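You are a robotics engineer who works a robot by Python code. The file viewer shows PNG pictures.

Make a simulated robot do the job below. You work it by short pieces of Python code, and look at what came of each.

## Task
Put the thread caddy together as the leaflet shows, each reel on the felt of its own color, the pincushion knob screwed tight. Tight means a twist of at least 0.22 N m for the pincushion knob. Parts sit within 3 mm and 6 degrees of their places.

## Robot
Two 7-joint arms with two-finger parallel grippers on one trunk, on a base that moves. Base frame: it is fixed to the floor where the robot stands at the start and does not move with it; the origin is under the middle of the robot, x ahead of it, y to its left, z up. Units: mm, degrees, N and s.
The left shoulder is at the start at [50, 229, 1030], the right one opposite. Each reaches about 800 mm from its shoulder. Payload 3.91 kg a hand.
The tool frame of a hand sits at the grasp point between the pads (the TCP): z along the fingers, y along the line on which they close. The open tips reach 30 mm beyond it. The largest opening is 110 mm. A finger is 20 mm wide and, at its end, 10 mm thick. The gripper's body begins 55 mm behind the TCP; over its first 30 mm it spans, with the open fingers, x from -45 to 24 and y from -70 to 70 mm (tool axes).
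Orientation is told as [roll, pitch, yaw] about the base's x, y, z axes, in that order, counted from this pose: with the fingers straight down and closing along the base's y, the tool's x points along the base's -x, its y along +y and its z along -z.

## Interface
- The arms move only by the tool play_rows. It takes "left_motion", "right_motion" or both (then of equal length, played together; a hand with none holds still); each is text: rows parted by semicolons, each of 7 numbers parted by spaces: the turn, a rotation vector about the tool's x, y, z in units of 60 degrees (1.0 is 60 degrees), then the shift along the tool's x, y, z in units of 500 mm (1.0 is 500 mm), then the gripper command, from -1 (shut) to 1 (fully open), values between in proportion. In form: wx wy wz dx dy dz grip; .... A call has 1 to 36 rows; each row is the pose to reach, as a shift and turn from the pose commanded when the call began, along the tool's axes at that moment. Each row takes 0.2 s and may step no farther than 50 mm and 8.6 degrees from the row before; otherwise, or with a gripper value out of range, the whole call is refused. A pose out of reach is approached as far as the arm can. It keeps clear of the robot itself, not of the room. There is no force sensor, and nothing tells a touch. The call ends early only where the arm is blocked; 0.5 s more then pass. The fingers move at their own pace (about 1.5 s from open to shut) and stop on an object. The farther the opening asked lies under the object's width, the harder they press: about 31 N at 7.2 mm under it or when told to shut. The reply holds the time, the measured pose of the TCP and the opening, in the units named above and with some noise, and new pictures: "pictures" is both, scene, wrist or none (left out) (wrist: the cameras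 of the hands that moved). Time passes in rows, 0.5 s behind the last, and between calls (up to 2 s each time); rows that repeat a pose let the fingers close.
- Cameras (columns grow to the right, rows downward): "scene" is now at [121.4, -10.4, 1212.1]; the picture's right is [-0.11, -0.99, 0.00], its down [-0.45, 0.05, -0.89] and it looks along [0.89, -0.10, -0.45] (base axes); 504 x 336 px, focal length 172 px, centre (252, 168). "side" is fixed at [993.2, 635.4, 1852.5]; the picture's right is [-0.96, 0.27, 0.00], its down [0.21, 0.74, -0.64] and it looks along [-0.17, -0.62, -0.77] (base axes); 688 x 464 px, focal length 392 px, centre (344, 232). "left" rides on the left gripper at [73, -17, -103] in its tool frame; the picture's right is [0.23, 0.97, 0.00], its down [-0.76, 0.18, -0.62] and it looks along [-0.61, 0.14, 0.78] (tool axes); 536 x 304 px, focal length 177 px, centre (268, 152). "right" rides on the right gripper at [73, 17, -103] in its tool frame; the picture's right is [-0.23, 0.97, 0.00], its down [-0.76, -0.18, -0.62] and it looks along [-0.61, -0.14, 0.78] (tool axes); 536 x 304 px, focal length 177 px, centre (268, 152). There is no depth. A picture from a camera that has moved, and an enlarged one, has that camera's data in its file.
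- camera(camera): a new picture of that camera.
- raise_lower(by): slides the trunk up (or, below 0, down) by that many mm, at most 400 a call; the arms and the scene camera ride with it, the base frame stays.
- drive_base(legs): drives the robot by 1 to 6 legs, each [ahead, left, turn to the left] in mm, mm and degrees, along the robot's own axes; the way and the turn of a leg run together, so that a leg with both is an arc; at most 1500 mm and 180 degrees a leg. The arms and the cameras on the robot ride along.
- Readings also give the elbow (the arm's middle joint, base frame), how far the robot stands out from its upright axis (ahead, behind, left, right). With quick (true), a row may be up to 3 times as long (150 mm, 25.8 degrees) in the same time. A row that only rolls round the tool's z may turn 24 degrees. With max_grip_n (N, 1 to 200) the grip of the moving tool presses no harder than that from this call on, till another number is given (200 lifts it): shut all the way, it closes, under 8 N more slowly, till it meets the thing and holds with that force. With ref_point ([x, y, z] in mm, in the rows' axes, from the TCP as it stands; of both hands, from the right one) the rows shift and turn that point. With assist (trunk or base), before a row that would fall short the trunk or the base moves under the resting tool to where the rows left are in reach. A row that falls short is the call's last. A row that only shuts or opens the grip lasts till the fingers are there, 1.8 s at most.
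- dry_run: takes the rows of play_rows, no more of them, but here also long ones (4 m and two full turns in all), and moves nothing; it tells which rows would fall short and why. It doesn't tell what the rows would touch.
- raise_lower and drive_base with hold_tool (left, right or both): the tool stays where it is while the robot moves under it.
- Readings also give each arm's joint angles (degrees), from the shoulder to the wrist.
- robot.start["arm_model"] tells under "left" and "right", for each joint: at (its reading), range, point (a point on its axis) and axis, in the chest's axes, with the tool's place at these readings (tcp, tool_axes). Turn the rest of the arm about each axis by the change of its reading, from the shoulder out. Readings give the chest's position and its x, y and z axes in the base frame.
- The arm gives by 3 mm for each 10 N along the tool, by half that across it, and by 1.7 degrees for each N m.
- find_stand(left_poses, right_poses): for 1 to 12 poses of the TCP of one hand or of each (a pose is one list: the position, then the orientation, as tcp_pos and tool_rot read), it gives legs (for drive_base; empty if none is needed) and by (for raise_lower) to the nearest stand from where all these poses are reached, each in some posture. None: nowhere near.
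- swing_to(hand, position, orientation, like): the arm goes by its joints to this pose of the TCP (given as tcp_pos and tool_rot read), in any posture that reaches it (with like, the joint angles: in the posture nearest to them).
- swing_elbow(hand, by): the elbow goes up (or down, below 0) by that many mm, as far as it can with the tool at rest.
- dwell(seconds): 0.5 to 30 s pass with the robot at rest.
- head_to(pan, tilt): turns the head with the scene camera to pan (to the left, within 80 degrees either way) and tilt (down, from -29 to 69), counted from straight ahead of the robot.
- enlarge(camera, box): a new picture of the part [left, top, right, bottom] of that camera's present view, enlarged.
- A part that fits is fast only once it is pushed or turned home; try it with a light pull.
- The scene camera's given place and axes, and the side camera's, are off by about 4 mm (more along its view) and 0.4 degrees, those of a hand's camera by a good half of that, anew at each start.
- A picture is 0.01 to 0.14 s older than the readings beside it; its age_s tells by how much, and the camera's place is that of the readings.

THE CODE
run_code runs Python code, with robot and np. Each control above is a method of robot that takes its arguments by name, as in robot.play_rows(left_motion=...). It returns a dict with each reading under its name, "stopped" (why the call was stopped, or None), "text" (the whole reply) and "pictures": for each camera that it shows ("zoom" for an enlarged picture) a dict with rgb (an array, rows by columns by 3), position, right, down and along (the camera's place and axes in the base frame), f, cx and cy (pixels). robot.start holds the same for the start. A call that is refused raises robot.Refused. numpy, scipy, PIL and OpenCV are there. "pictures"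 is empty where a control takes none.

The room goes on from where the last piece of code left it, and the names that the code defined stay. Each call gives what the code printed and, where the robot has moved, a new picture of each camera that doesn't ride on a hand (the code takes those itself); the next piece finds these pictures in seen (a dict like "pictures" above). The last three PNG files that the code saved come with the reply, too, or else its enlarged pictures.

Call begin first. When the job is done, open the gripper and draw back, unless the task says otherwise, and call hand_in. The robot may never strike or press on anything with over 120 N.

Request:
begin()

```text
The code runs in /workdir/runs/start0.
time_s: 0.0
left_tcp_pos: [476.8, 144.3, 1062.6]
left_tool_rot: [0.0, 0.0, -0.1]
left_finger_gap: 110.0
left_joint angles: [108.2, 28.9, -75.7, 81.3, -76.4, 114.7, -122.5]
left_elbow: [316.7, 360.2, 1120.8]
right_tcp_pos: [355.7, -215.8, 1066.0]
right_tool_rot: [0.0, 0.0, 0.0]
right_finger_gap: 109.9
right_joint angles: [113.7, 51.0, -74.3, 110.5, -61.6, 115.2, -111.8]
right_elbow: [239.7, -458.1, 1119.9]
trunk travel left (down, up): [-250.0, 253.0]
robot x, y, heading: [-3.4, -0.4, -0.1]
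stands out: [524.0, 295.0, 431.0, 525.0]
chest position: [-0.7, -0.3, 1030.6]
chest axes: [[1.0, 0.0, 0.0], [0.0, 1.0, 0.0], [0.0, 0.0, 1.0]]
head pan, tilt: [-6.5, 27.0]
at 0 s; pictures: scene, side
```

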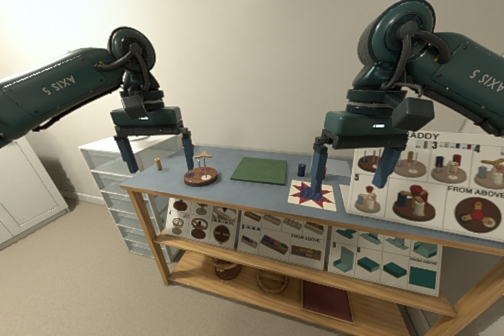

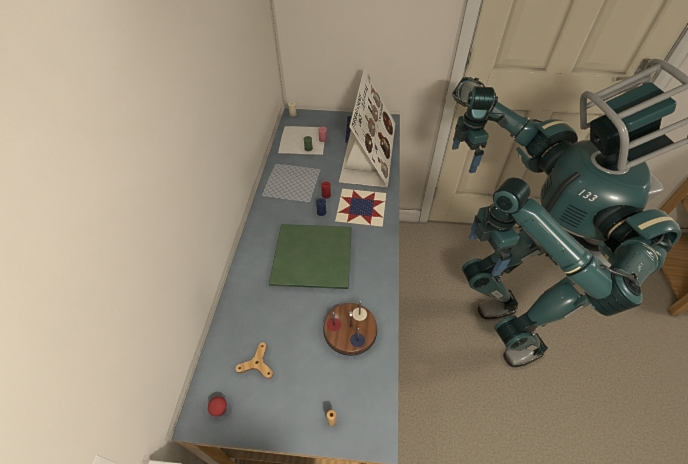

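```python
from PIL import Image
import json
def save(p,name):
    Image.fromarray(p['rgb']).save(name)
print(robot.start.keys())
print(robot.start['arm_model'])
r=robot.enlarge(camera='scene',box=[340,120,504,240]); save(r['pictures']['zoom'],'a.png')
print(r['text'])
r=robot.enlarge(camera='side',box=[190,280,400,440]); save(r['pictures']['zoom'],'b.png')
r=robot.enlarge(camera='side',box=[250,60,420,240]); save(r['pictures']['zoom'],'c.png')
```

```text
dict_keys(['stopped', 'text', 'time_s', 'left_tcp_pos', 'left_tool_rot', 'left_finger_gap', 'left_joint angles', 'left_elbow', 'right_tcp_pos', 'right_tool_rot', 'right_finger_gap', 'right_joint angles', 'right_elbow', 'trunk travel left (down, up)', 'robot x, y, heading', 'stands out', 'chest position', 'chest axes', 'head pan, tilt', 'pictures', 'arm_model'])
{'left': {'at': [108.21, 28.86, -75.71, 81.33, -76.43, 114.66, -122.49], 'range': [[-66.0, 170.0], [-23.0, 147.0], [-147.0, 147.0], [2.0, 144.0], [-164.0, 164.0], [-115.0, 115.0], [-172.0, 172.0]], 'point': [[50.0, 164.6, 0.0], [50.0, 229.0, 0.0], [127.4, 273.9, 25.5], [315.2, 361.6, 92.5], [377.5, 300.2, 136.8], [477.1, 143.9, 222.0], [477.1, 143.8, 167.0]], 'axis': [[0.0, -1.0, 0.0], [-0.3126, 0.0, 0.9499], [-0.8319, -0.4826, -0.2737], [0.416, -0.2161, -0.8833], [-0.4883, 0.7663, -0.4175], [0.8433, 0.5374, 0.0], [-0.0001, 0.0002, 1.0]], 'slides': [False, False, False, False, False, False, False], 'tcp': [477.1, 143.8, 32.0], 'tool_axes': [[-1.0, -0.0004, -0.0001], [-0.0004, 1.0, -0.0002], [0.0001, -0.0002, -1.0]]}, 'right': {'at': [113.73, 50.98, -74.28, 110.53, -61.65, 115.16, -111.84], 'range': [[-66.0, 170.0], [-23.0, 147.0], [-147.0, 147.0], [2.0, 144.0], [-164.0, 164.0], [-115.0, 115.0], [-172.0, 172.0]], 'point': [[50.0, -164.6, 0.0], [50.0, -229.0, 0.0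], [103.6, -301.3, 23.6], [240.2, -457.7, 89.5], [287.4, -387.4, 139.0], [356.1, -216.0, 225.7], [356.1, -216.0, 170.7]], 'axis': [[0.0, -1.0, 0.0], [0.4025, 0.0, -0.9154], [0.5763, -0.7769, 0.2534], [-0.5801, -0.1706, 0.7965], [0.3369, 0.84, 0.4253], [-0.9281, 0.3722, 0.0], [0.0001, 0.0001, -1.0]], 'slides': [False, False, False, False, False, False, False], 'tcp': [356.1, -216.0, 35.7], 'tool_axes': [[-1.0, 0.0002, -0.0001], [0.0002, 1.0, 0.0001], [0.0001, 0.0001, -1.0]]}}
2.80 times; it has an f, cx and cy of its own
at 0 s; pictures: a.png, b.png, c.png
```

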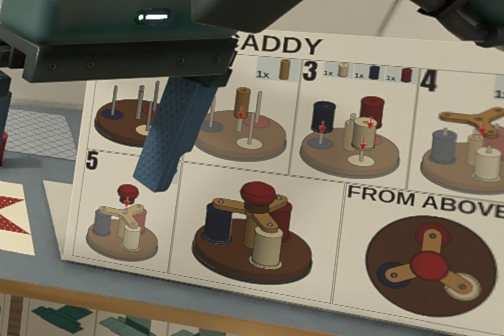

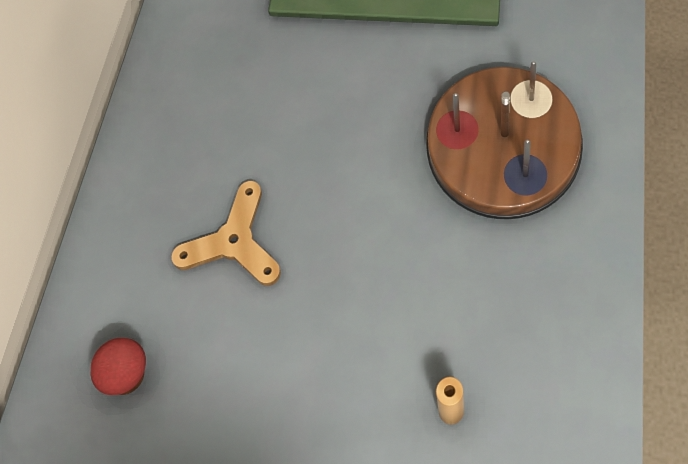

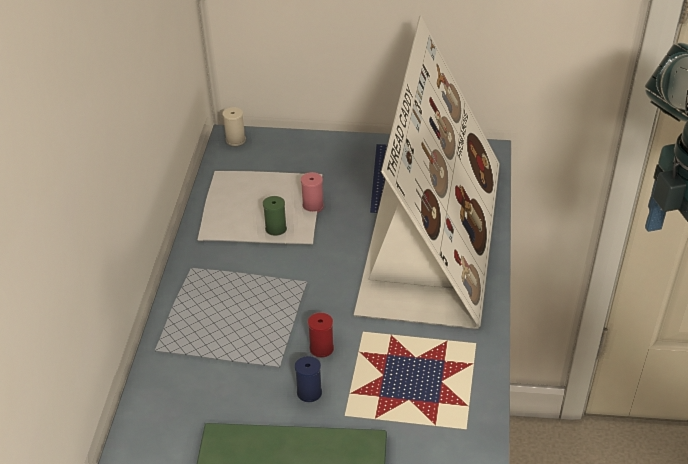

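```python
from scipy.spatial.transform import Rotation as Rot
import cv2
R0=np.diag([-1.,1,-1])
def rpy2R(r): return Rot.from_euler('xyz',r,degrees=True).as_matrix()@R0
def R2rpy(R): return Rot.from_matrix(R@R0.T).as_euler('xyz',degrees=True)
def ray(p,u,v):
    d=np.array(p['along'])+np.array(p['right'])*(u-p['cx'])/p['f']+np.array(p['down'])*(v-p['cy'])/p['f']
    return np.array(p['position'],float),d/np.linalg.norm(d)
def onz(p,u,v,z):
    o,d=ray(p,u,v); return o+d*(z-o[2])/d[2]
def tri(obs):
    A=np.zeros((3,3));b=np.zeros(3)
    rs=[ray(*o) for o in obs]
    for o,d in rs:
        M=np.eye(3)-np.outer(d,d);A+=M;b+=M@o
    X=np.linalg.solve(A,b)
    return X,[round(float(np.linalg.norm(np.cross(X-o,d))),2) for o,d in rs]
def proj(p,X):
    X=np.asarray(X,float)-np.array(p['position'])
    z=X@np.array(p['along'])
    return np.stack([p['cx']+p['f']*(X@np.array(p['right']))/z,p['cy']+p['f']*(X@np.array(p['down']))/z],-1)
np.set_printoptions(precision=2,suppress=True)
S=robot.start['pictures']
print({k:{kk:vv for kk,vv in v.items() if kk!='rgb'} for k,v in S.items()})
z1=robot.enlarge(camera='scene',box=[140,135,230,195])['pictures']['zoom']; save(z1,'a.png')
z2=robot.enlarge(camera='scene',box=[225,140,315,200])['pictures']['zoom']; save(z2,'b.png')
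z3=robot.enlarge(camera='side',box=[295,285,405,360])['pictures']['zoom']; save(z3,'c.png')
for z in (z1,z2,z3): print({kk:vv for kk,vv in z.items() if kk!='rgb'},z['rgb'].shape)
```

```text
{'scene': {'position': array([ 121.4,  -10.4, 1212.1]), 'right': array([-0.11, -0.99,  0.  ]), 'down': array([-0.45,  0.05, -0.89]), 'along': array([ 0.89, -0.1 , -0.45]), 'f': 171.8, 'cx': 252.0, 'cy': 168.0, 'age_s': 0.02}, 'right': {'position': array([ 284.2, -199.9, 1168.5]), 'right': array([ 0.23,  0.97, -0.  ]), 'down': array([ 0.76, -0.18,  0.62]), 'along': array([ 0.61, -0.14, -0.78]), 'f': 177.0, 'cx': 268.0, 'cy': 152.0, 'age_s': 0.032}, 'left': {'position': array([ 404.4,  127.4, 1164. ]), 'right': array([-0.23,  0.97, -0.  ]), 'down': array([0.76, 0.18, 0.62]), 'along': array([ 0.61,  0.14, -0.78]), 'f': 177.0, 'cx': 268.0, 'cy': 152.0, 'age_s': 0.045}, 'side': {'position': array([ 993.2,  635.4, 1852.5]), 'right': array([-0.96,  0.27,  0.  ]), 'down': array([ 0.21,  0.74, -0.64]), 'along': array([-0.17, -0.62, -0.77]), 'f': 391.7, 'cx': 344.0, 'cy': 232.0, 'age_s': 0.019}}
{'position': array([ 121.4,  -10.4, 1212.1]), 'right': array([-0.11, -0.99,  0.  ]), 'down': array([-0.45,  0.05, -0.89]), 'along': array([ 0.89, -0.1 , -0.45]), 'f': 961.9, 'cx': 627.2, 'cy': 184.8, 'age_s': 0.02} (336, 504, 3)
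{'position': array([ 121.4,  -10.4, 1212.1]), 'right': array([-0.11, -0.99,  0.  ]), 'down': array([-0.45,  0.05, -0.89]), 'along': array([ 0.89, -0.1 , -0.45]), 'f': 961.9, 'cx': 151.2, 'cy': 156.8, 'age_s': 0.02} (336, 504, 3)
{'position': array([ 993.2,  635.4, 1852.5]), 'right': array([-0.96,  0.27,  0.  ]), 'down': array([ 0.21,  0.74, -0.64]), 'along': array([-0.17, -0.62, -0.77]), 'f': 2423.5, 'cx': 306.9, 'cy': -327.9, 'age_s': 0.019} (464, 688, 3)
at 0 s; pictures: a.png, b.png, c.png
```

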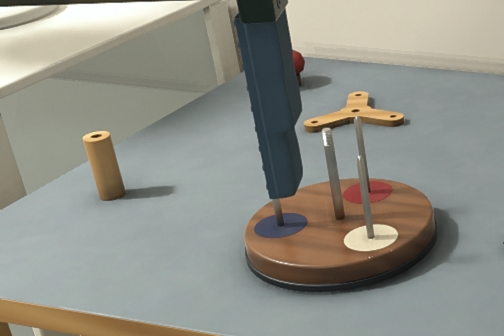

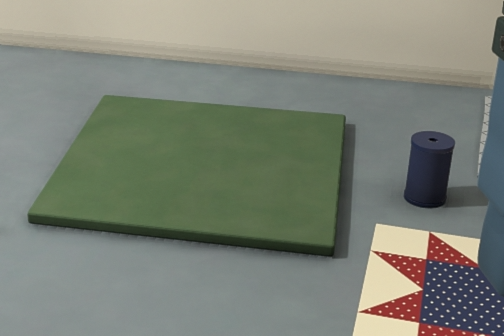

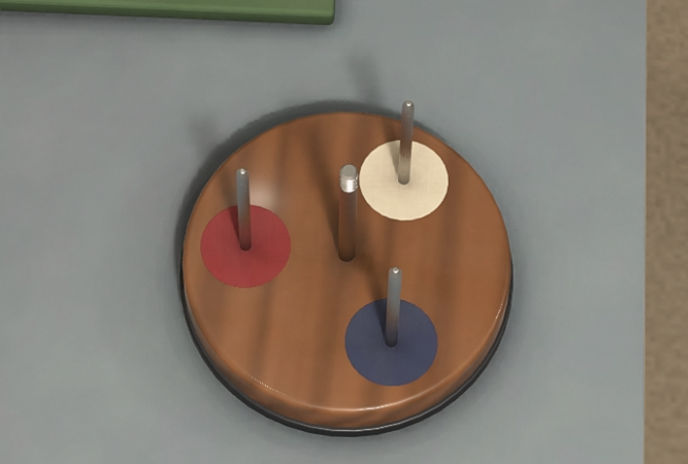

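```python
np.set_printoptions(precision=4,suppress=True)
print(z3['right'],z3['down'],z3['along'],z1['right'])
np.set_printoptions(precision=1,suppress=True)
for n,a,b in [('cream base',(370.5,237),(404,181)),('cream top',(358,118),(408,103)),('blue base',(280,225),(391.5,343)),('red base',(369,191),(245.5,247)),('ctr base',(339,217),(346.5,257)),('ctr top',(327,130),(349,171))]:
    print(n,*tri([(z1,*a),(z3,*b)]))
print('mat corner',tri([(z2,28.5,215),(z3,334,12)]))
sd=S['side']
for n,uv in dict(sleeve=(190+451/3.276,280+415/3.276),spider=(190+233/3.276,280+239/3.276),knob=(190+119/3.276,280+362/3.276)).items():
    print(n,onz(sd,*uv,840))
```

```text
[-0.9632  0.2688  0.    ] [ 0.2066  0.7404 -0.6397] [-0.1719 -0.6161 -0.7687] [-0.1129 -0.9936  0.    ]
cream base [804.  120.6 825.2] [2.95, 2.95]
cream top [810.6 125.3 921.4] [10.06, 10.06]
blue base [833.  196.3 825. ] [2.64, 2.64]
red base [884.4 132.3 825.2] [3.79, 3.79]
ctr base [840.8 150.5 825.1] [2.86, 2.86]
ctr top [840.1 149.  904. ] [2.7, 2.7]
mat corner (array([807.2,  14.7, 810.9]), [2.48, 2.48])
sleeve [955.2 350.  840. ]
spider [1093.5  169.8  840. ]
knob [1191.3  244.   840. ]
at 0 s; pictures: none, as the robot has not moved
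```

```python
ST={'r':robot.start}
GR={'left':1.0,'right':1.0}
def upd(r):
    if 'left_tcp_pos' in r: ST['r']=r
    if r.get('stopped'): print('STOPPED:',r['stopped'])
    return r
def pose(h):
    r=ST['r']; return np.array(r[h+'_tcp_pos'],float),rpy2R(r[h+'_tool_rot'])
def g2c(mm): return float(np.clip(mm/55.-1,-1,1))
def mkrows(h,wps,step=30,astep=7,grip=None,hold=0,start=None):
    p0,Rr0=pose(h) if start is None else start
    g=GR[h] if grip is None else grip
    rows=[];pp,Rp=p0,Rr0
    for p,R in wps:
        p=np.array(p,float); R=Rp if R is None else R
        rv=Rot.from_matrix(Rp.T@R).as_rotvec()
        n=int(max(1,np.ceil(np.linalg.norm(p-pp)/step-1e-6),np.ceil(np.degrees(np.linalg.norm(rv))/astep-1e-6)))
        for i in range(1,n+1):
            pi=pp+(p-pp)*i/n; Ri=Rp@Rot.from_rotvec(rv*i/n).as_matrix()
            w=np.degrees(Rot.from_matrix(Rr0.T@Ri).as_rotvec())/60; d=Rr0.T@(pi-p0)/500
            rows.append([*w,*d,g])
        pp,Rp=p,R
    rows+= [rows[-1]]*hold
    return rows
def txt(rows): return '; '.join(' '.join('%.6f'%v for v in r) for r in rows)
def show(h=None):
    r=ST['r']
    for hh in ([h] if h else ['left','right']):
        print(hh,r[hh+'_tcp_pos'],r[hh+'_tool_rot'],'gap',r[hh+'_finger_gap'],'J',r[hh+'_joint angles'])
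    print('t',r['time_s'],'base',r['robot x, y, heading'],'chest',r['chest position'])
def move(h,p,R=None,step=30,astep=7,grip=None,hold=0,via=[],quiet=False,**kw):
    rows=mkrows(h,list(via)+[(p,R)],step,astep,grip,hold)
    assert len(rows)<=36,len(rows)
    if grip is not None: GR[h]=grip
    r=upd(robot.play_rows(**{h+'_motion':txt(rows)},**kw))
    if not quiet: show(h)
    return r
def dry(h,p,R=None,via=[]):
    rows=mkrows(h,list(via)+[(p,R)],45,8)
    r=robot.dry_run(**{h+'_motion':txt(rows)}); print(r['text']); return r
def cam(c):
    r=robot.camera(camera=c); return r['pictures'][c]
def zoom(c,box):
    return robot.enlarge(camera=c,box=[float(b) for b in box])['pictures']['zoom']
r=robot.camera(camera='right'); print(r.keys(), r['text'])
p,R=pose('right')
r=move('right',[330,-130,960],R)
print(r['text'])
r=upd(robot.head_to(pan=-40,tilt=22)); save(r['pictures']['scene'],'a.png')
```

```text
dict_keys(['stopped', 'text', 'taken', 'pictures']) taken
right [330.7, -130.8, 957.4] [-0.1, 0.0, 0.0] gap 109.9 J [110.2, 42.5, -87.4, 124.5, -68.5, 94.8, -96.7]
t 1.5 base [-3.4, -0.4, -0.1] chest [-0.2, -0.1, 1031.8]
time_s: 1.5
left_tcp_pos: [476.8, 144.3, 1062.6]
left_tool_rot: [0.0, 0.0, -0.1]
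left_finger_gap: 110.0
left_joint angles: [108.1, 28.9, -75.8, 81.5, -76.5, 114.6, -122.4]
left_elbow: [313.1, 360.6, 1121.0]
right_tcp_pos: [330.7, -130.8, 957.4]
right_tool_rot: [-0.1, 0.0, 0.0]
right_finger_gap: 109.9
right_joint angles: [110.2, 42.5, -87.4, 124.5, -68.5, 94.8, -96.7]
right_elbow: [278.7, -424.6, 1115.3]
right joints allow a turn about the tool's z of: [300.0, -80.0]
trunk travel left (down, up): [-250.0, 253.0]
robot x, y, heading: [-3.4, -0.4, -0.1]
stands out: [524.0, 295.0, 431.0, 483.0]
chest position: [-0.2, -0.1, 1031.8]
chest axes: [[1.0, 0.0, 0.0], [0.0, 1.0, 0.0001], [0.0, -0.0001, 1.0]]
head pan, tilt: [-6.5, 27.0]
at 3 s; pictures: scene, side, a.png
```

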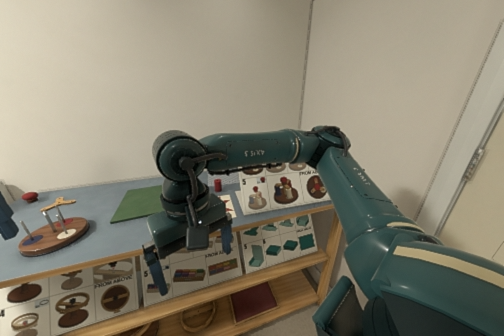

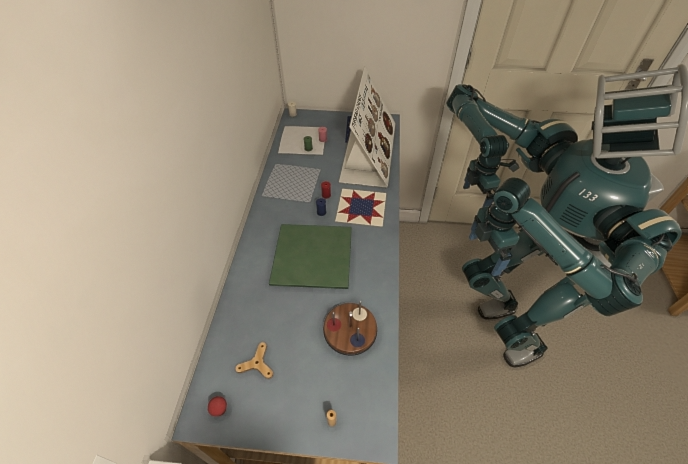

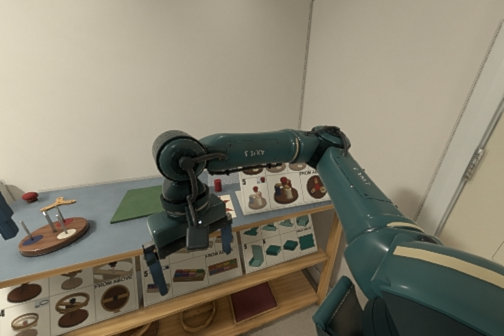

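```python
for n,uv in dict(l1=(388,186),l2=(394,122),edge1=(398,440),edge2=(399,116),back1=(175,439),back2=(283,110),cream=(292.5,114),blue=(321,212),red=(326,195),green=(308,149),pink=(323,139)).items(): print(n,onz(sd,*uv,800))
r=move('right',[470,-400,1000],rpy2R([0,-30,0]))
p=cam('right'); save(p,'a.png')
```

```text
l1 [ 531.3 -385.7  800. ]
l2 [ 362.7 -775.6  800. ]
edge1 [808.1 458.9 800. ]
edge2 [ 323.9 -813.9  800. ]
back1 [1328.8  311.3  800. ]
back2 [  833.8 -1006.9   800. ]
cream [ 796.8 -962.5  800. ]
blue [ 813.2 -322.2  800. ]
red [ 774.5 -402.4  800. ]
green [ 781.8 -690.6  800. ]
pink [ 704.3 -740.4  800. ]
right [466.4, -401.5, 1003.2] [-0.1, -29.8, -0.2] gap 109.9 J [109.4, 78.8, -85.8, 108.0, -93.8, 85.0, -150.6]
t 5.4 base [-3.4, -0.4, -0.1] chest [0.0, 1.6, 1028.5]
at 5 s; pictures: scene, side, a.png
```

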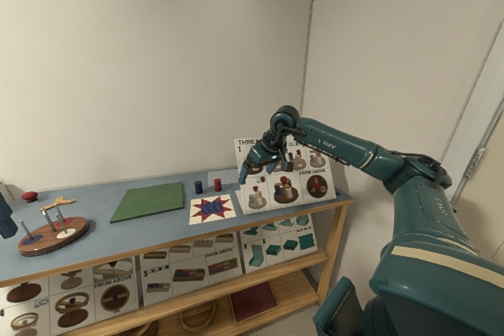

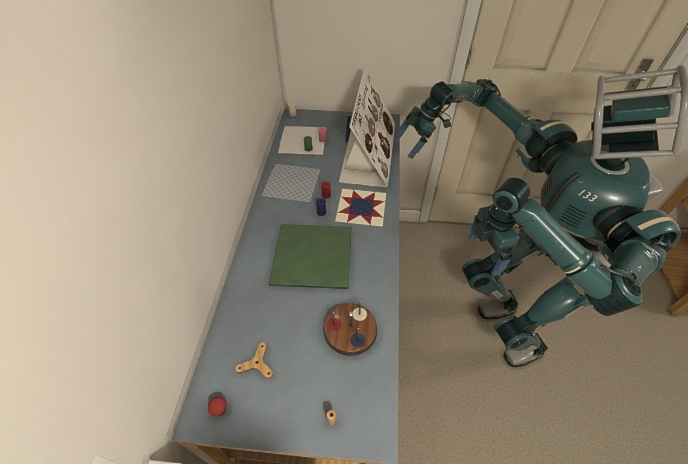

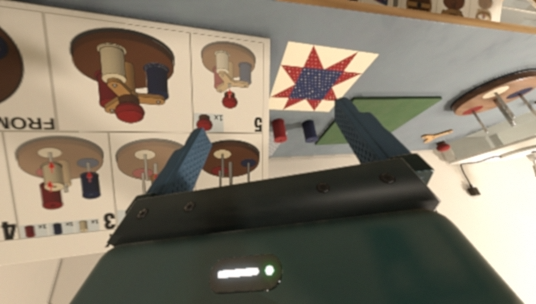

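```python
r=move('right',[290,-470,1010],rpy2R([0,-55,-20]),via=[([360,-410,1010],rpy2R([0,-40,-5]))])
p=cam('right'); Image.fromarray(p['rgb'][::-1,::-1]).save('a.png')
```

```text
right [294.4, -468.9, 1007.4] [0.3, -55.4, -19.9] gap 109.9 J [119.4, 125.7, -83.0, 143.9, -107.6, 76.9, -144.6]
t 7.5 base [-3.4, -0.4, -0.1] chest [-0.0, 0.6, 1031.4]
at 7 s; pictures: scene, side, a.png
```

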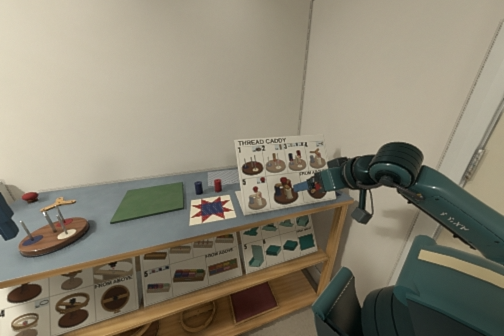

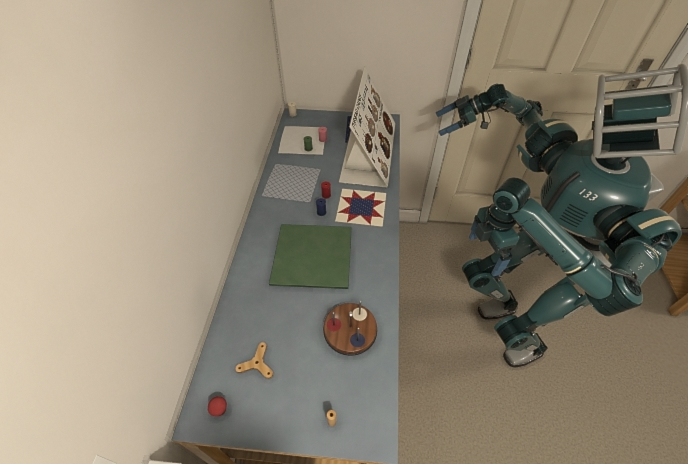

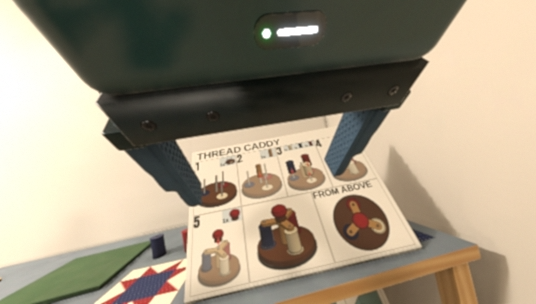

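```python
def big(p,name,s=2,flip=False):
    im=p['rgb'][::-1,::-1] if flip else p['rgb']
    Image.fromarray(im).resize((int(im.shape[1]*s),int(im.shape[0]*s)),Image.LANCZOS).save(name)
big(zoom('scene',[232,132,295,178]),'a.png')
big(zoom('scene',[275,132,338,178]),'b.png')
big(zoom('right',[130,15,350,130]),'c.png',flip=True)
```

```text
at 7 s; pictures: a.png, b.png, c.png
```

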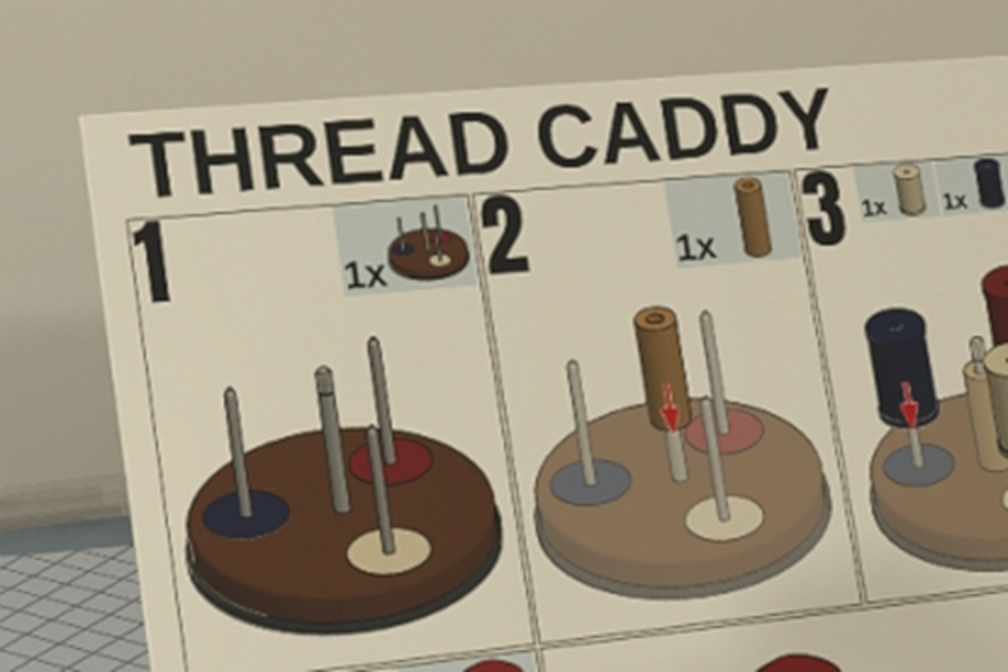

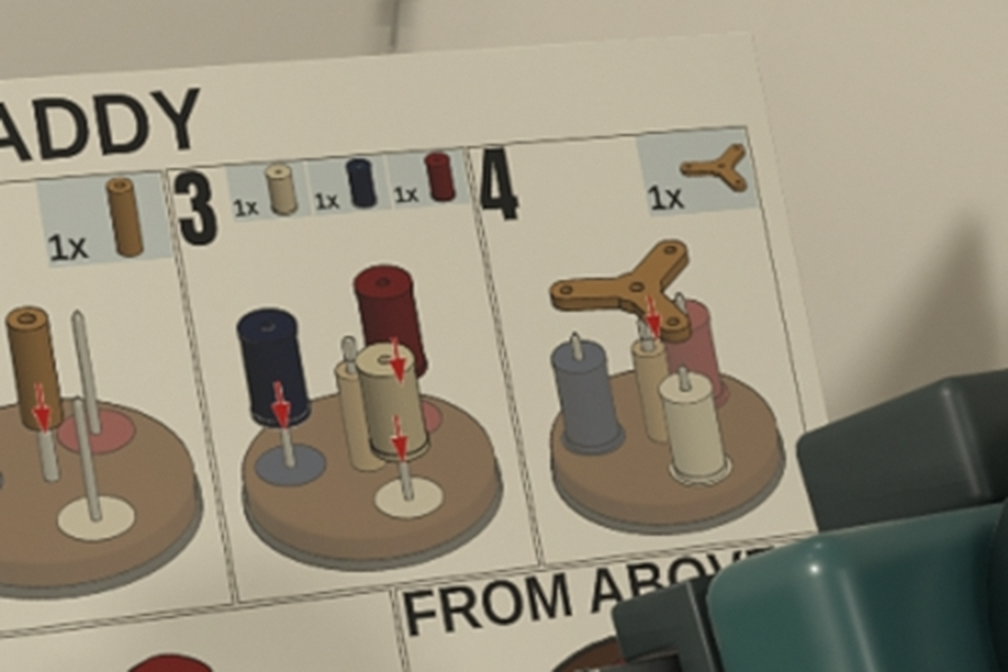

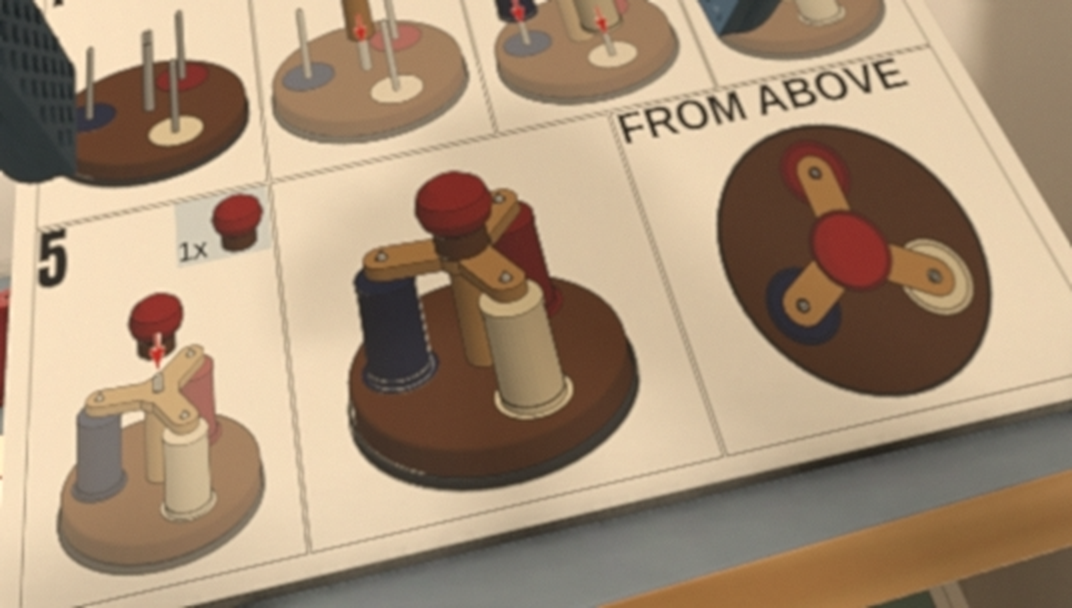

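```python
HD=-20.8
U=np.array([np.cos(np.radians(HD)),np.sin(np.radians(HD)),0]);V=np.array([-U[1],U[0],0]);Z=np.array([0,0,1.])
def T(p): return np.array([p@U,p@V,p[2]])
def W(u,v,z): return U*u+V*v+Z*z
for n,uv,z in [('wallfloor',(410,222),0),('doorfloor',(470,222),0),('doorfloor2',(560,224),0),('e1',(398,440),800),('e2',(399,116),800),('b1',(175,439),800),('b2',(283,110),800),('cream',(292.5,114),800),('toeL',(505,358),30),('toeR',(480,312),30)]:
    print(n,T(onz(sd,*uv,z)))
sc=cam('scene')
print('leaf top L',T(tri([(sc,235.3,139.9),(sd,344.5,127)])[0]),tri([(sc,235.3,139.9),(sd,344.5,127)])[1])
print('leaf top R',T(tri([(sc,324.5,134.2),(sd,363,69)])[0]),tri([(sc,324.5,134.2),(sd,363,69)])[1])
big(zoom('side',[265,85,345,160]),'a.png',1.5)
big(zoom('side',[380,60,688,400]),'b.png',1.5)
cr=W(1087,-617,840)
for pitch,yaw in [(0,HD),(-30,HD),(-45,HD),(-60,HD-10),(-45,HD-30)]:
    try:
        r=robot.find_stand(right_poses=[[*cr,0,pitch,yaw]]); print(pitch,yaw,r['text'])
    except Exception as e: print(e)
```

```text
wallfloor [ 437.1 -707.5    0. ]
doorfloor [  61.5 -741.7    0. ]
doorfloor2 [-497.6 -776.     0. ]
e1 [592.4 715.9 800. ]
e2 [ 591.8 -645.8  800. ]
b1 [1131.6  762.9  800. ]
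b2 [1137.  -645.2  800. ]
cream [1086.6 -616.9  800. ]
toeL [  3.9 146.1  30. ]
toeR [ 91.  -91.2  30. ]
leaf top L [ 804.2 -184.3 1058.2] [6.22, 6.22]
leaf top R [ 762.4 -597.1 1058.1] [12.46, 12.46]
0 -20.8 legs: None
by: None
-30 -20.8 legs: [[150.0, -450.0, 0.0], [0.0, 0.0, 30.0]]
by: 0.0
-45 -20.8 legs: [[150.0, -450.0, 0.0], [0.0, 0.0, 15.0]]
by: 0.0
-60 -30.8 legs: [[150.0, -450.0, 0.0], [0.0, 0.0, 15.0]]
by: 0.0
-45 -50.8 legs: [[150.0, -450.0, 0.0], [0.0, 0.0, 30.0]]
by: 0.0
at 7 s; pictures: scene, side, a.png, b.png
```

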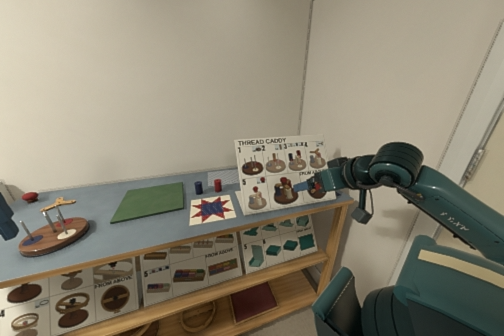

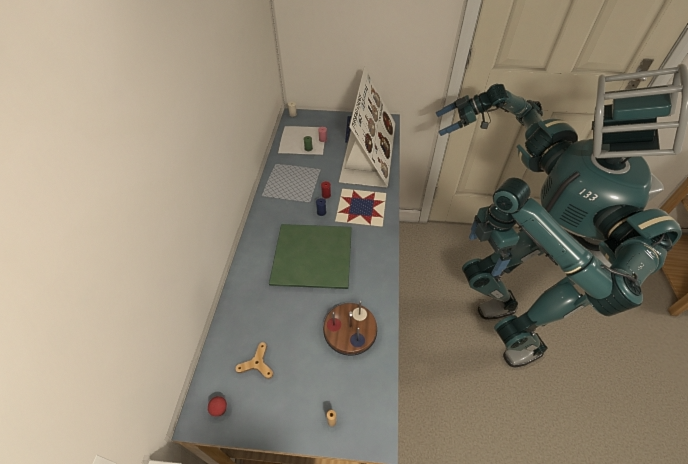

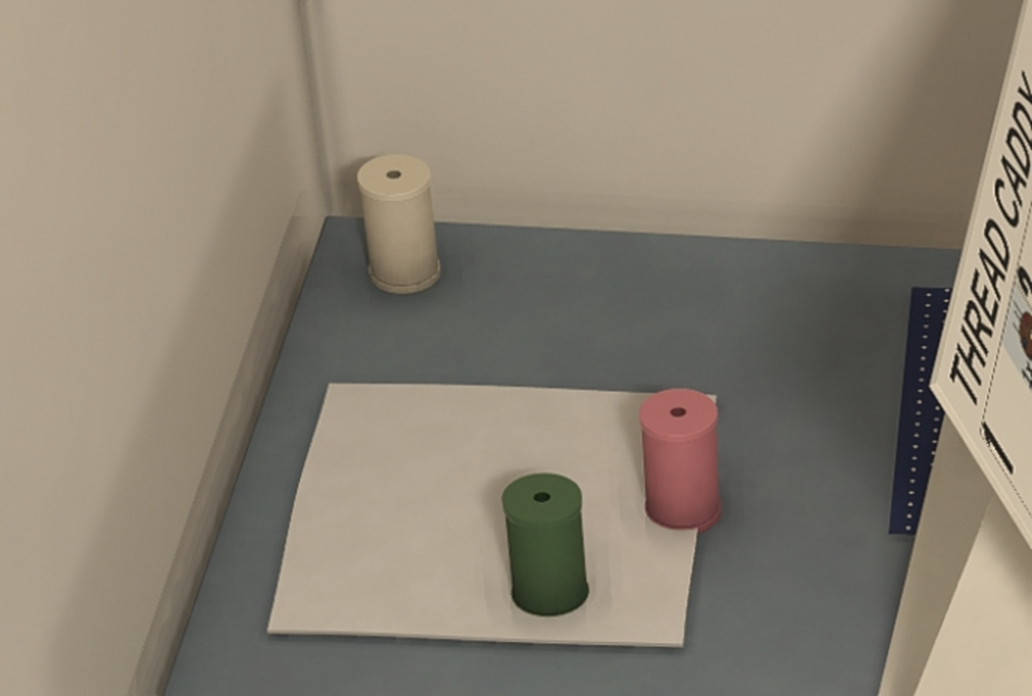

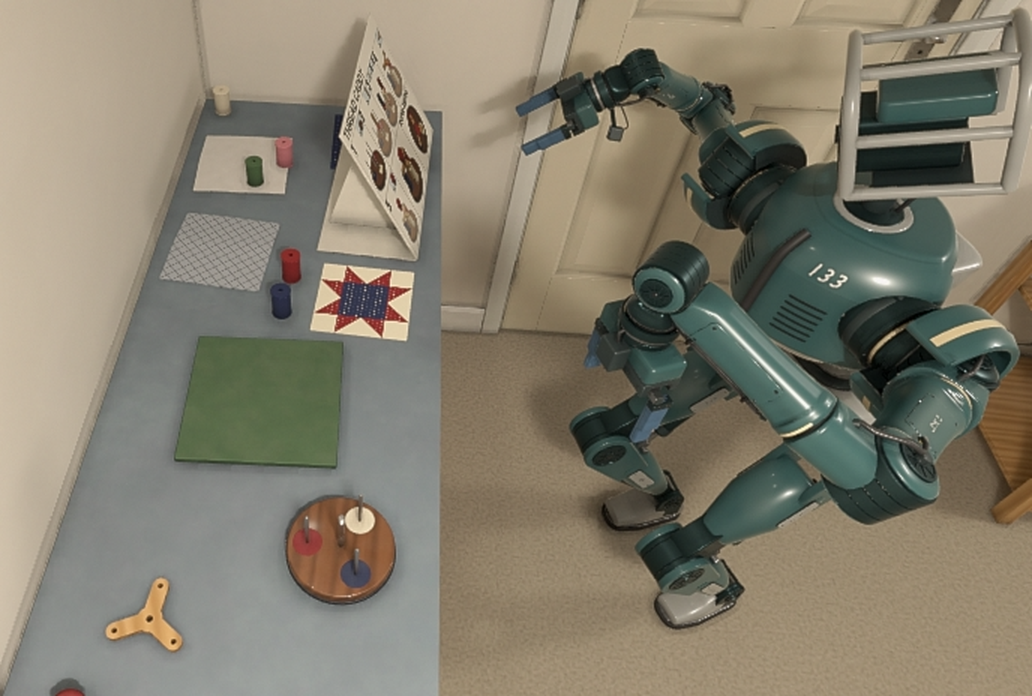

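```python
r=move('right',[350,-200,1030],rpy2R([0,-10,0]),via=[([300,-400,1030],rpy2R([0,-35,-10]))])
r=move('left',[370,170,1060],rpy2R([0,0,0]))
r=upd(robot.raise_lower(by=240)); print(r['text'])
big(zoom('side',[400,60,688,400]),'b.png',1.5)
for pitch,yaw in [(0,HD),(-15,HD-20),(-30,HD-20)]:
    r=robot.find_stand(right_poses=[[*cr,0,pitch,yaw]]); print(pitch,yaw,r['text'])
```

```text
right [350.5, -200.4, 1028.9] [0.0, -9.8, -0.2] gap 109.9 J [112.7, 53.8, -76.1, 122.7, -69.8, 105.9, -107.2]
t 10.1 base [-3.4, -0.4, -0.1] chest [-0.1, -0.3, 1030.5]
left [370.3, 169.9, 1057.1] [0.0, -0.1, -0.1] gap 110.0 J [125.2, 44.2, -91.2, 108.0, -58.3, 103.7, -112.5]
t 11.3 base [-3.4, -0.4, -0.1] chest [-0.3, -0.7, 1028.9]
time_s: 14.8
left_tcp_pos: [371.2, 169.2, 1295.6]
left_tool_rot: [0.0, 0.0, -0.1]
left_finger_gap: 110.0
left_joint angles: [125.7, 43.8, -91.6, 107.6, -57.9, 103.6, -112.6]
left_elbow: [243.3, 428.3, 1404.1]
right_tcp_pos: [349.7, -199.3, 1267.6]
right_tool_rot: [0.1, -9.9, -0.1]
right_finger_gap: 109.9
right_joint angles: [113.2, 53.8, -76.3, 122.7, -69.5, 105.7, -107.2]
right_elbow: [232.2, -467.6, 1347.8]
trunk travel left (down, up): [-490.0, 13.0]
robot x, y, heading: [-3.4, -0.4, -0.1]
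stands out: [415.0, 295.0, 489.0, 531.0]
chest position: [0.6, -0.2, 1267.0]
chest axes: [[1.0, 0.0, 0.0], [0.0, 1.0, 0.0], [0.0, 0.0, 1.0]]
head pan, tilt: [-40.1, 22.0]
0 -20.8 legs: None
by: None
-15 -40.8 legs: [[150.0, -450.0, 0.0], [0.0, 0.0, 30.0]]
by: -200.0
-30 -40.8 legs: [[150.0, -450.0, 0.0], [0.0, 0.0, 30.0]]
by: -200.0
at 15 s; pictures: scene, side, b.png
```

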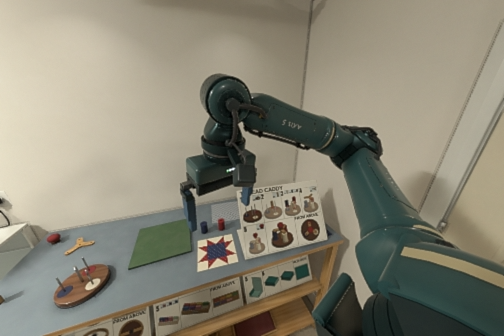

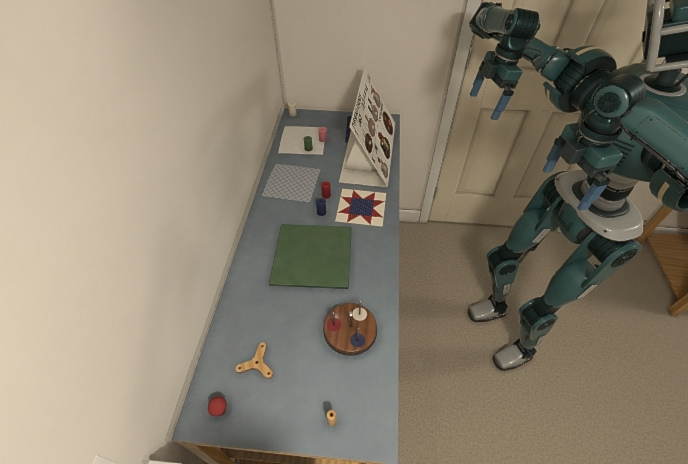

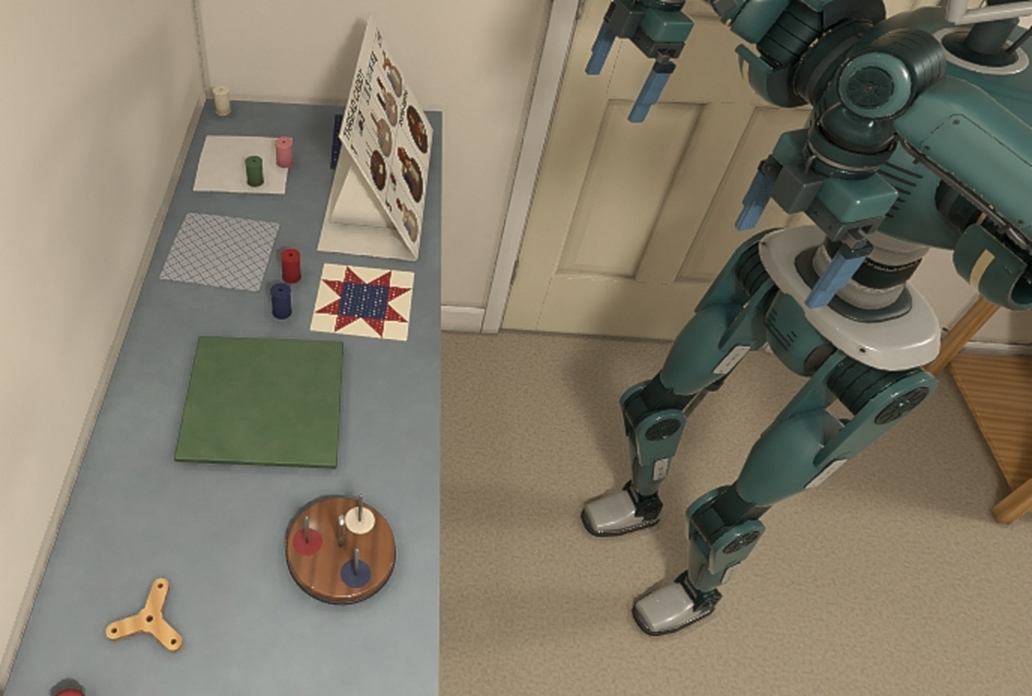

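```python
def ony(p,u,v,y):
    o,d=ray(p,u,v); return o+d*(y-o[1])/d[1]
zb=zoom('side',[400,60,688,400])
print('toeL',onz(zb,634/1.5,612/1.5,20),'toeR',onz(zb,583/1.5,520/1.5,20))
print('toeL out',onz(zb,655/1.5,634/1.5,10),'heel',onz(zb,719/1.5,600/1.5,10))
print('kneeL',ony(zb,692/1.5,510/1.5,130),'kneeR',ony(zb,622/1.5,400/1.5,-130))
for zz in (800,850,900): print('hip',zz,onz(zb,765/1.5,240/1.5,zz),onz(zb,925/1.5,365/1.5,zz))
AM=robot.start['arm_model']
def fk(h,q):
    m=AM[h];R=np.eye(3);t=np.zeros(3);pts=[]
    for i in range(7):
        a=np.array(m['axis'][i]);a=a/np.linalg.norm(a);c=np.array(m['point'][i])
        pts.append(R@c+t)
        Ri=Rot.from_rotvec(a*np.radians(q[i]-m['at'][i])).as_matrix()
        t=t+R@(c-Ri@c);R=R@Ri
    return R@np.array(m['tcp'])+t,R@np.array(m['tool_axes']).T,np.array(pts)
from scipy.optimize import least_squares
def chest(r=None):
    r=r or ST['r']; return np.array(r['chest position']),np.array(r['chest axes']).T
def ik(h,p,R,q0=None,ch=None,w=0.02):
    c,C=ch or chest()
    pl=C.T@(np.array(p)-c);Rl=C.T@R
    q0=np.array(ST['r'][h+'_joint angles'] if q0 is None else q0,float)
    rg=np.array(AM[h]['range'])
    def f(q):
        a,B,_=fk(h,q); return np.r_[a-pl,Rot.from_matrix(B.T@Rl).as_rotvec()*300,w*(q-q0)]
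    s=least_squares(f,np.clip(q0,rg[:,0]+3.1,rg[:,1]-3.1),bounds=(rg[:,0]+3,rg[:,1]-3))
    pts=fk(h,s.x)[2]@C.T+c
    return s.x,np.linalg.norm(s.fun[:6]),pts
for h in ('left','right'):
    a,B,pts=fk(h,ST['r'][h+'_joint angles']); c,C=chest(); print(C@a+c,R2rpy(C@B),C@pts[3]+c)
def stand(u,v,hd,z): return W(u,v,z),Rot.from_euler('z',HD+hd,degrees=True).as_matrix()
def RT(pitch,yaw,roll=0): # tool pose in table frame
    return rpy2R([0,pitch,yaw+HD])@Rot.from_euler('z',roll,degrees=True).as_matrix()
for st in [(340,-300,40,1267),(340,-300,50,1267),(330,-280,60,1267),(340,-300,40,1200)]:
  for pitch,yaw in [(-20,-35),(-30,-30),(-40,-30)]:
    q,e,pts=ik('right',W(1087,-617,840),RT(pitch,yaw),ch=stand(*st))
    print(st,pitch,yaw,round(e,1),q,'sh',T(pts[1]),'el',T(pts[3]),'wr',T(pts[5]))
```

```text
toeL [105.6 122.1  20. ] toeR [ 109.7 -126.8   20. ]
toeL out [ 80.2 179.1  10. ] heel [-108.6  147.3   10. ]
kneeL [167.6 130.  553.7] kneeR [ 163.4 -130.   547.2]
hip 800 [-131.6 -252.4  800. ] [-203.8   89.7  800. ]
hip 850 [ -78.2 -210.2  850. ] [-146.9  115.6  850. ]
hip 900 [ -24.7 -168.   900. ] [-90.  141.5 900. ]
[ 370.8  168.5 1296.3] [-0. -0.  0.] [ 243.8  428.9 1405.2]
[ 350.4 -199.3 1267.3] [ 0.1 -9.9 -0.1] [ 231.4 -467.9 1349.6]
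(340, -300, 40, 1267) -20 -35 0.0 [  56.6   68.8 -101.3   43.2  -84.9   39.8 -123.6] sh [ 525.5 -443.3 1267. ] el [ 788.4 -590.8 1191.9] wr [1033.8 -579.7 1018.6]
(340, -300, 40, 1267) -30 -30 0.0 [  58.8   72.4 -107.7   54.4 -108.    31.2 -102.5] sh [ 525.5 -443.3 1267. ] el [ 782.6 -605.8 1203.9] wr [1004.8 -569.5 1004.6]
(340, -300, 40, 1267) -40 -30 0.0 [  54.9   73.1 -105.2   60.4 -136.6   32.9  -75.5] sh [ 525.5 -443.3 1267. ] el [ 778.2 -611.2 1200.3] wr [ 981.3 -555.9  985.6]
(340, -300, 50, 1267) -20 -35 0.0 [  52.2   81.  -111.4   48.8  -69.3   30.7 -126.4] sh [ 547.6 -408.9 1267. ] el [ 811.  -566.6 1220.1] wr [1033.8 -579.7 1018.6]
(340, -300, 50, 1267) -30 -30 0.0 [  57.    83.6 -118.5   58.8 -102.6   22.   -97. ] sh [ 547.6 -408.9 1267. ] el [ 806.7 -576.3 1230.7] wr [1004.8 -569.5 1004.6]
(340, -300, 50, 1267) -40 -30 0.0 [  51.8   83.7 -114.8   64.4 -140.2   25.8  -59.9] sh [ 547.6 -408.9 1267. ] el [ 805.  -578.3 1228.1] wr [ 981.3 -555.9  985.6]
(330, -280, 60, 1267) -20 -35 0.1 [  25.1   83.9 -109.9   39.8  -17.3   25.6 -159.4] sh [ 553.3 -351.2 1267. ] el [ 826.4 -490.7 1217.2] wr [1033.8 -579.7 1018.6]
(330, -280, 60, 1267) -30 -30 0.1 [  37.2   87.2 -122.1   52.   -42.8    7.7 -138.8] sh [ 553.3 -351.2 1267. ] el [ 826.1 -496.2 1235.2] wr [1004.7 -569.4 1004.6]
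(330, -280, 60, 1267) -40 -30 0.1 [  35.1   87.5 -119.7   58.6 -155.2   11.9  -26.9] sh [ 553.3 -351.2 1267. ] el [ 825.6 -497.4 1236.1] wr [ 981.3 -555.8  985.6]
(340, -300, 40, 1200) -20 -35 0.0 [  70.4   78.1 -105.7   56.3  -92.9   47.6 -118.8] sh [ 525.5 -443.3 1200. ] el [ 776.2 -623.8 1167.2] wr [1033.8 -579.7 1018.6]
(340, -300, 40, 1200) -30 -30 0.0 [  71.4   81.6 -109.2   66.3 -112.    40.7 -104.3] sh [ 525.5 -443.3 1200. ] el [ 765.7 -638.5 1173.4] wr [1004.8 -569.5 1004.6]
(340, -300, 40, 1200) -40 -30 0.0 [  69.1   82.4 -109.8   72.3 -134.2   40.5  -83.1] sh [ 525.5 -443.3 1200. ] el [ 762.2 -642.6 1172.4] wr [ 981.3 -555.9  985.6]
at 15 s; pictures: 038_zoom.png
```

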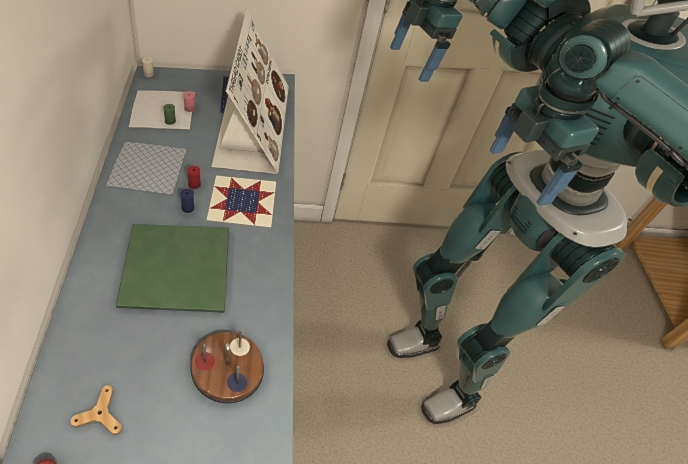

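```python
def base():
    x,y,h=ST['r']['robot x, y, heading']; return np.array([x,y,0.]),h
def leg_to(u,v):
    b,h=base(); d=W(u,v,0)-b; c,s=np.cos(np.radians(h)),np.sin(np.radians(h))
    return [float(c*d[0]+s*d[1]),float(-s*d[0]+c*d[1]),0]
def showT():
    r=ST['r'];b,h=base()
    print('baseT',T(b),round(h-HD,1),'chest z',r['chest position'][2],'stands',r['stands out'])
    for hh in ('left','right'): print(hh,'tcpT',T(np.array(r[hh+'_tcp_pos'])),'rot',np.array(r[hh+'_tool_rot'])-[0,0,HD],'elbowT',T(np.array(r[hh+'_elbow'])),'J',r[hh+'_joint angles'],'gap',r[hh+'_finger_gap'])
r=upd(robot.drive_base(legs=[[0,0,55+HD-base()[1]]])); showT()
r=upd(robot.drive_base(legs=[leg_to(250,-270)])); showT()
r=upd(robot.head_to(pan=-75,tilt=35))
```

```text
baseT [2.4 0.3 0. ] 55.1 chest z 1267.0 stands [415.0, 295.0, 489.0, 531.0]
left tcpT [  73.8  399.7 1296.9] rot [ 0.1 -0.1 55. ] elbowT [-214.1  447.1 1404.4] J [125.7, 43.9, -91.6, 107.7, -57.9, 103.6, -112.7] gap 110.0
right tcpT [ 364.   172.1 1267.1] rot [ 0.1 -9.9 55. ] elbowT [ 516.6  -78.9 1352. ] J [113.3, 53.8, -76.3, 122.6, -69.5, 105.8, -107.2] gap 109.9
baseT [ 245.6 -272.6    0. ] 55.2 chest z 1268.0 stands [415.0, 295.0, 489.0, 532.0]
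left tcpT [ 319.6  128.7 1297.2] rot [ 0.   0.1 54.8] elbowT [  36.1  175.3 1405.2] J [125.7, 43.9, -91.6, 107.6, -57.9, 103.7, -112.7] gap 110.0
right tcpT [ 608.7 -100.9 1267.7] rot [ 0.1 -9.8 54.6] elbowT [ 762.  -350.9 1349.4] J [113.3, 53.8, -76.3, 122.6, -69.5, 105.8, -107.2] gap 109.9
at 22 s; pictures: scene, side
```

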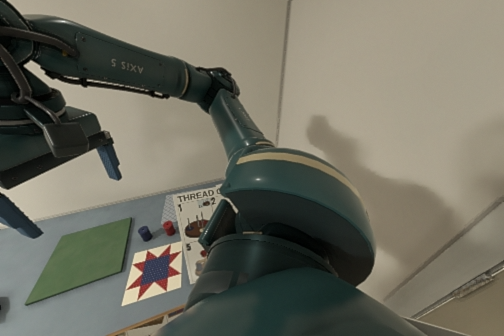

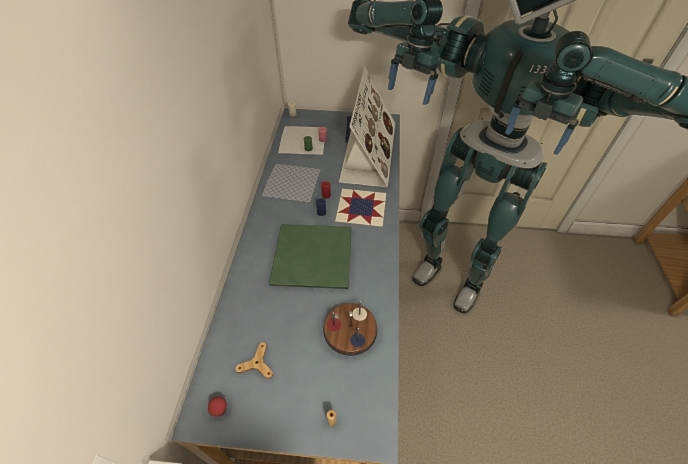

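```python
zb=zoom('side',[380,110,560,320]); big(zb,'a.png',1.5)
for n,uv,z in [('toeR',(412,279),20),('kneeR',(421,222),520),('hipR',(448,150),850)]: print(n,T(onz(sd,*uv,z)))
for st in [(320,-290,55,1267),(335,-300,55,1267),(320,-290,55,1220)]:
  for pitch,yaw in [(-25,-35),(-35,-35),(-45,-30)]:
    q,e,pts=ik('right',W(1087,-617,840),RT(pitch,yaw),ch=stand(*st))
    print(st,pitch,yaw,round(e,1),q,'sh',T(pts[1]),'el',T(pts[3]),'wr',T(pts[5]))
```

```text
toeR [ 435.9 -269.    20. ]
kneeR [ 462.1 -247.7  520. ]
hipR [ 400.1 -350.4  850. ]
(320, -290, 55, 1267) -25 -35 0.0 [  42.9   82.2 -113.    44.3  -57.6   23.3 -130.5] sh [ 536.3 -380.4 1267. ] el [ 806.1 -526.1 1217.4] wr [1021.2 -570.9 1012.2]
(320, -290, 55, 1267) -35 -35 0.0 [  50.    83.6 -121.3   53.4 -104.5   17.9  -83.1] sh [ 536.3 -380.4 1267. ] el [ 805.9 -529.  1225.8] wr [ 997.8 -554.5  995.7]
(320, -290, 55, 1267) -45 -30 0.1 [  41.3   83.9 -114.4   59.1 -151.6   22.2  -40.4] sh [ 536.3 -380.4 1267. ] el [ 802.9 -533.7 1223.3] wr [ 970.7 -549.8  974.4]
(335, -300, 55, 1267) -25 -35 0.0 [  52.6   85.3 -121.4   52.8  -70.8   21.6 -117.6] sh [ 551.3 -390.4 1267. ] el [ 818.8 -544.5 1233. ] wr [1021.2 -570.9 1012.2]
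(335, -300, 55, 1267) -35 -35 0.0 [  53.7   86.2 -122.8   60.3 -117.3   20.7  -71.7] sh [ 551.3 -390.4 1267. ] el [ 817.3 -547.7 1236.1] wr [ 997.8 -554.5  995.7]
(335, -300, 55, 1267) -45 -30 0.1 [  47.4   85.8 -119.7   65.1 -155.6   26.1  -36.8] sh [ 551.3 -390.4 1267. ] el [ 816.5 -548.3 1232.5] wr [ 970.7 -549.8  974.4]
(320, -290, 55, 1220) -25 -35 0.0 [  68.5   91.6 -126.1   54.3  -76.4   29.5 -121.5] sh [ 536.3 -380.4 1220. ] el [ 792.  -556.2 1206.2] wr [1021.2 -570.9 1012.2]
(320, -290, 55, 1220) -35 -35 0.0 [  70.6   93.5 -128.    62.7 -111.4   26.8  -88.2] sh [ 536.3 -380.4 1220. ] el [ 786.5 -564.2 1209.4] wr [ 997.8 -554.5  995.7]
(320, -290, 55, 1220) -45 -30 0.0 [  76.6   94.4 -137.    68.4 -146.4   27.6  -57.7] sh [ 536.3 -380.4 1220. ] el [ 782.6 -569.3 1208.1] wr [ 970.7 -549.8  974.4]
at 22 s; pictures: a.png
```

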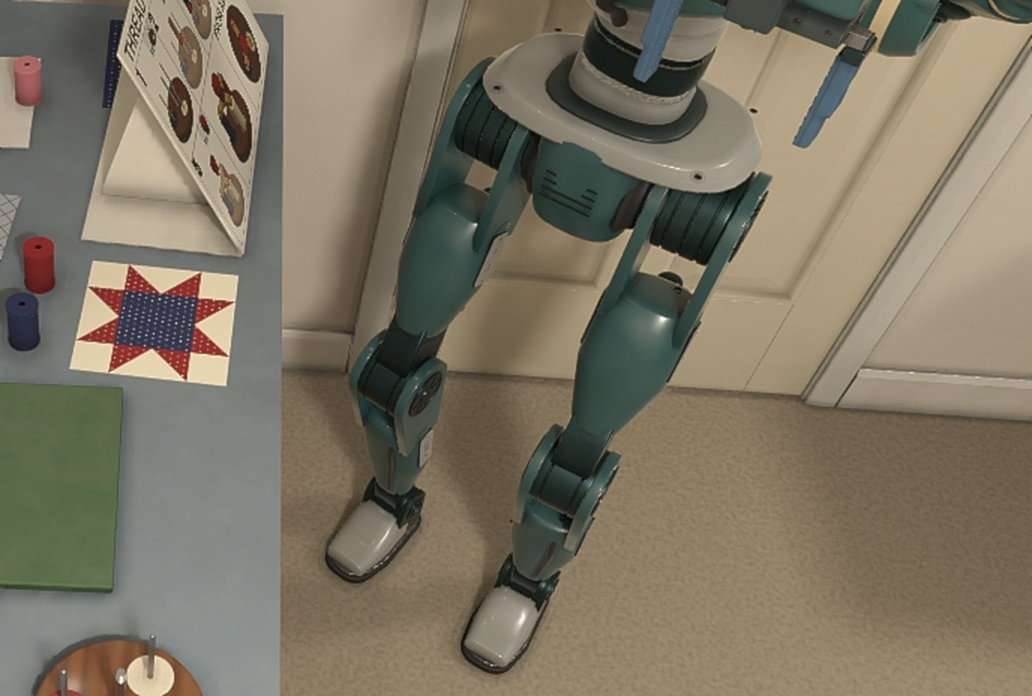

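```python
r=upd(robot.drive_base(legs=[leg_to(330,-295)])); showT()
r=dry('right',W(960,-480,1000),RT(-30,-30),via=[(W(850,-250,1220),RT(-15,20)),(W(950,-430,1150),RT(-25,-20))])
```

```text
STOPPED: stopped in leg 1: the robot was blocked (the scanner: something stands in the base's way); the commanded pose is now the measured one
baseT [ 317.  -290.1    0. ] 54.4 chest z 1267.5 stands [415.0, 295.0, 490.0, 531.0]
left tcpT [ 392.6  109.9 1297. ] rot [ 0.1  0.  54.7] elbowT [ 105.2  155.4 1405.2] J [125.7, 43.9, -91.6, 107.6, -57.9, 103.7, -112.7] gap 110.0
right tcpT [ 680.5 -118.2 1269.6] rot [ 0.1 -9.8 54.5] elbowT [ 831.7 -370.7 1347.8] J [113.3, 53.8, -76.3, 122.6, -69.5, 105.8, -107.2] gap 109.9
every row is in reach
at 27 s; pictures: scene, side
```

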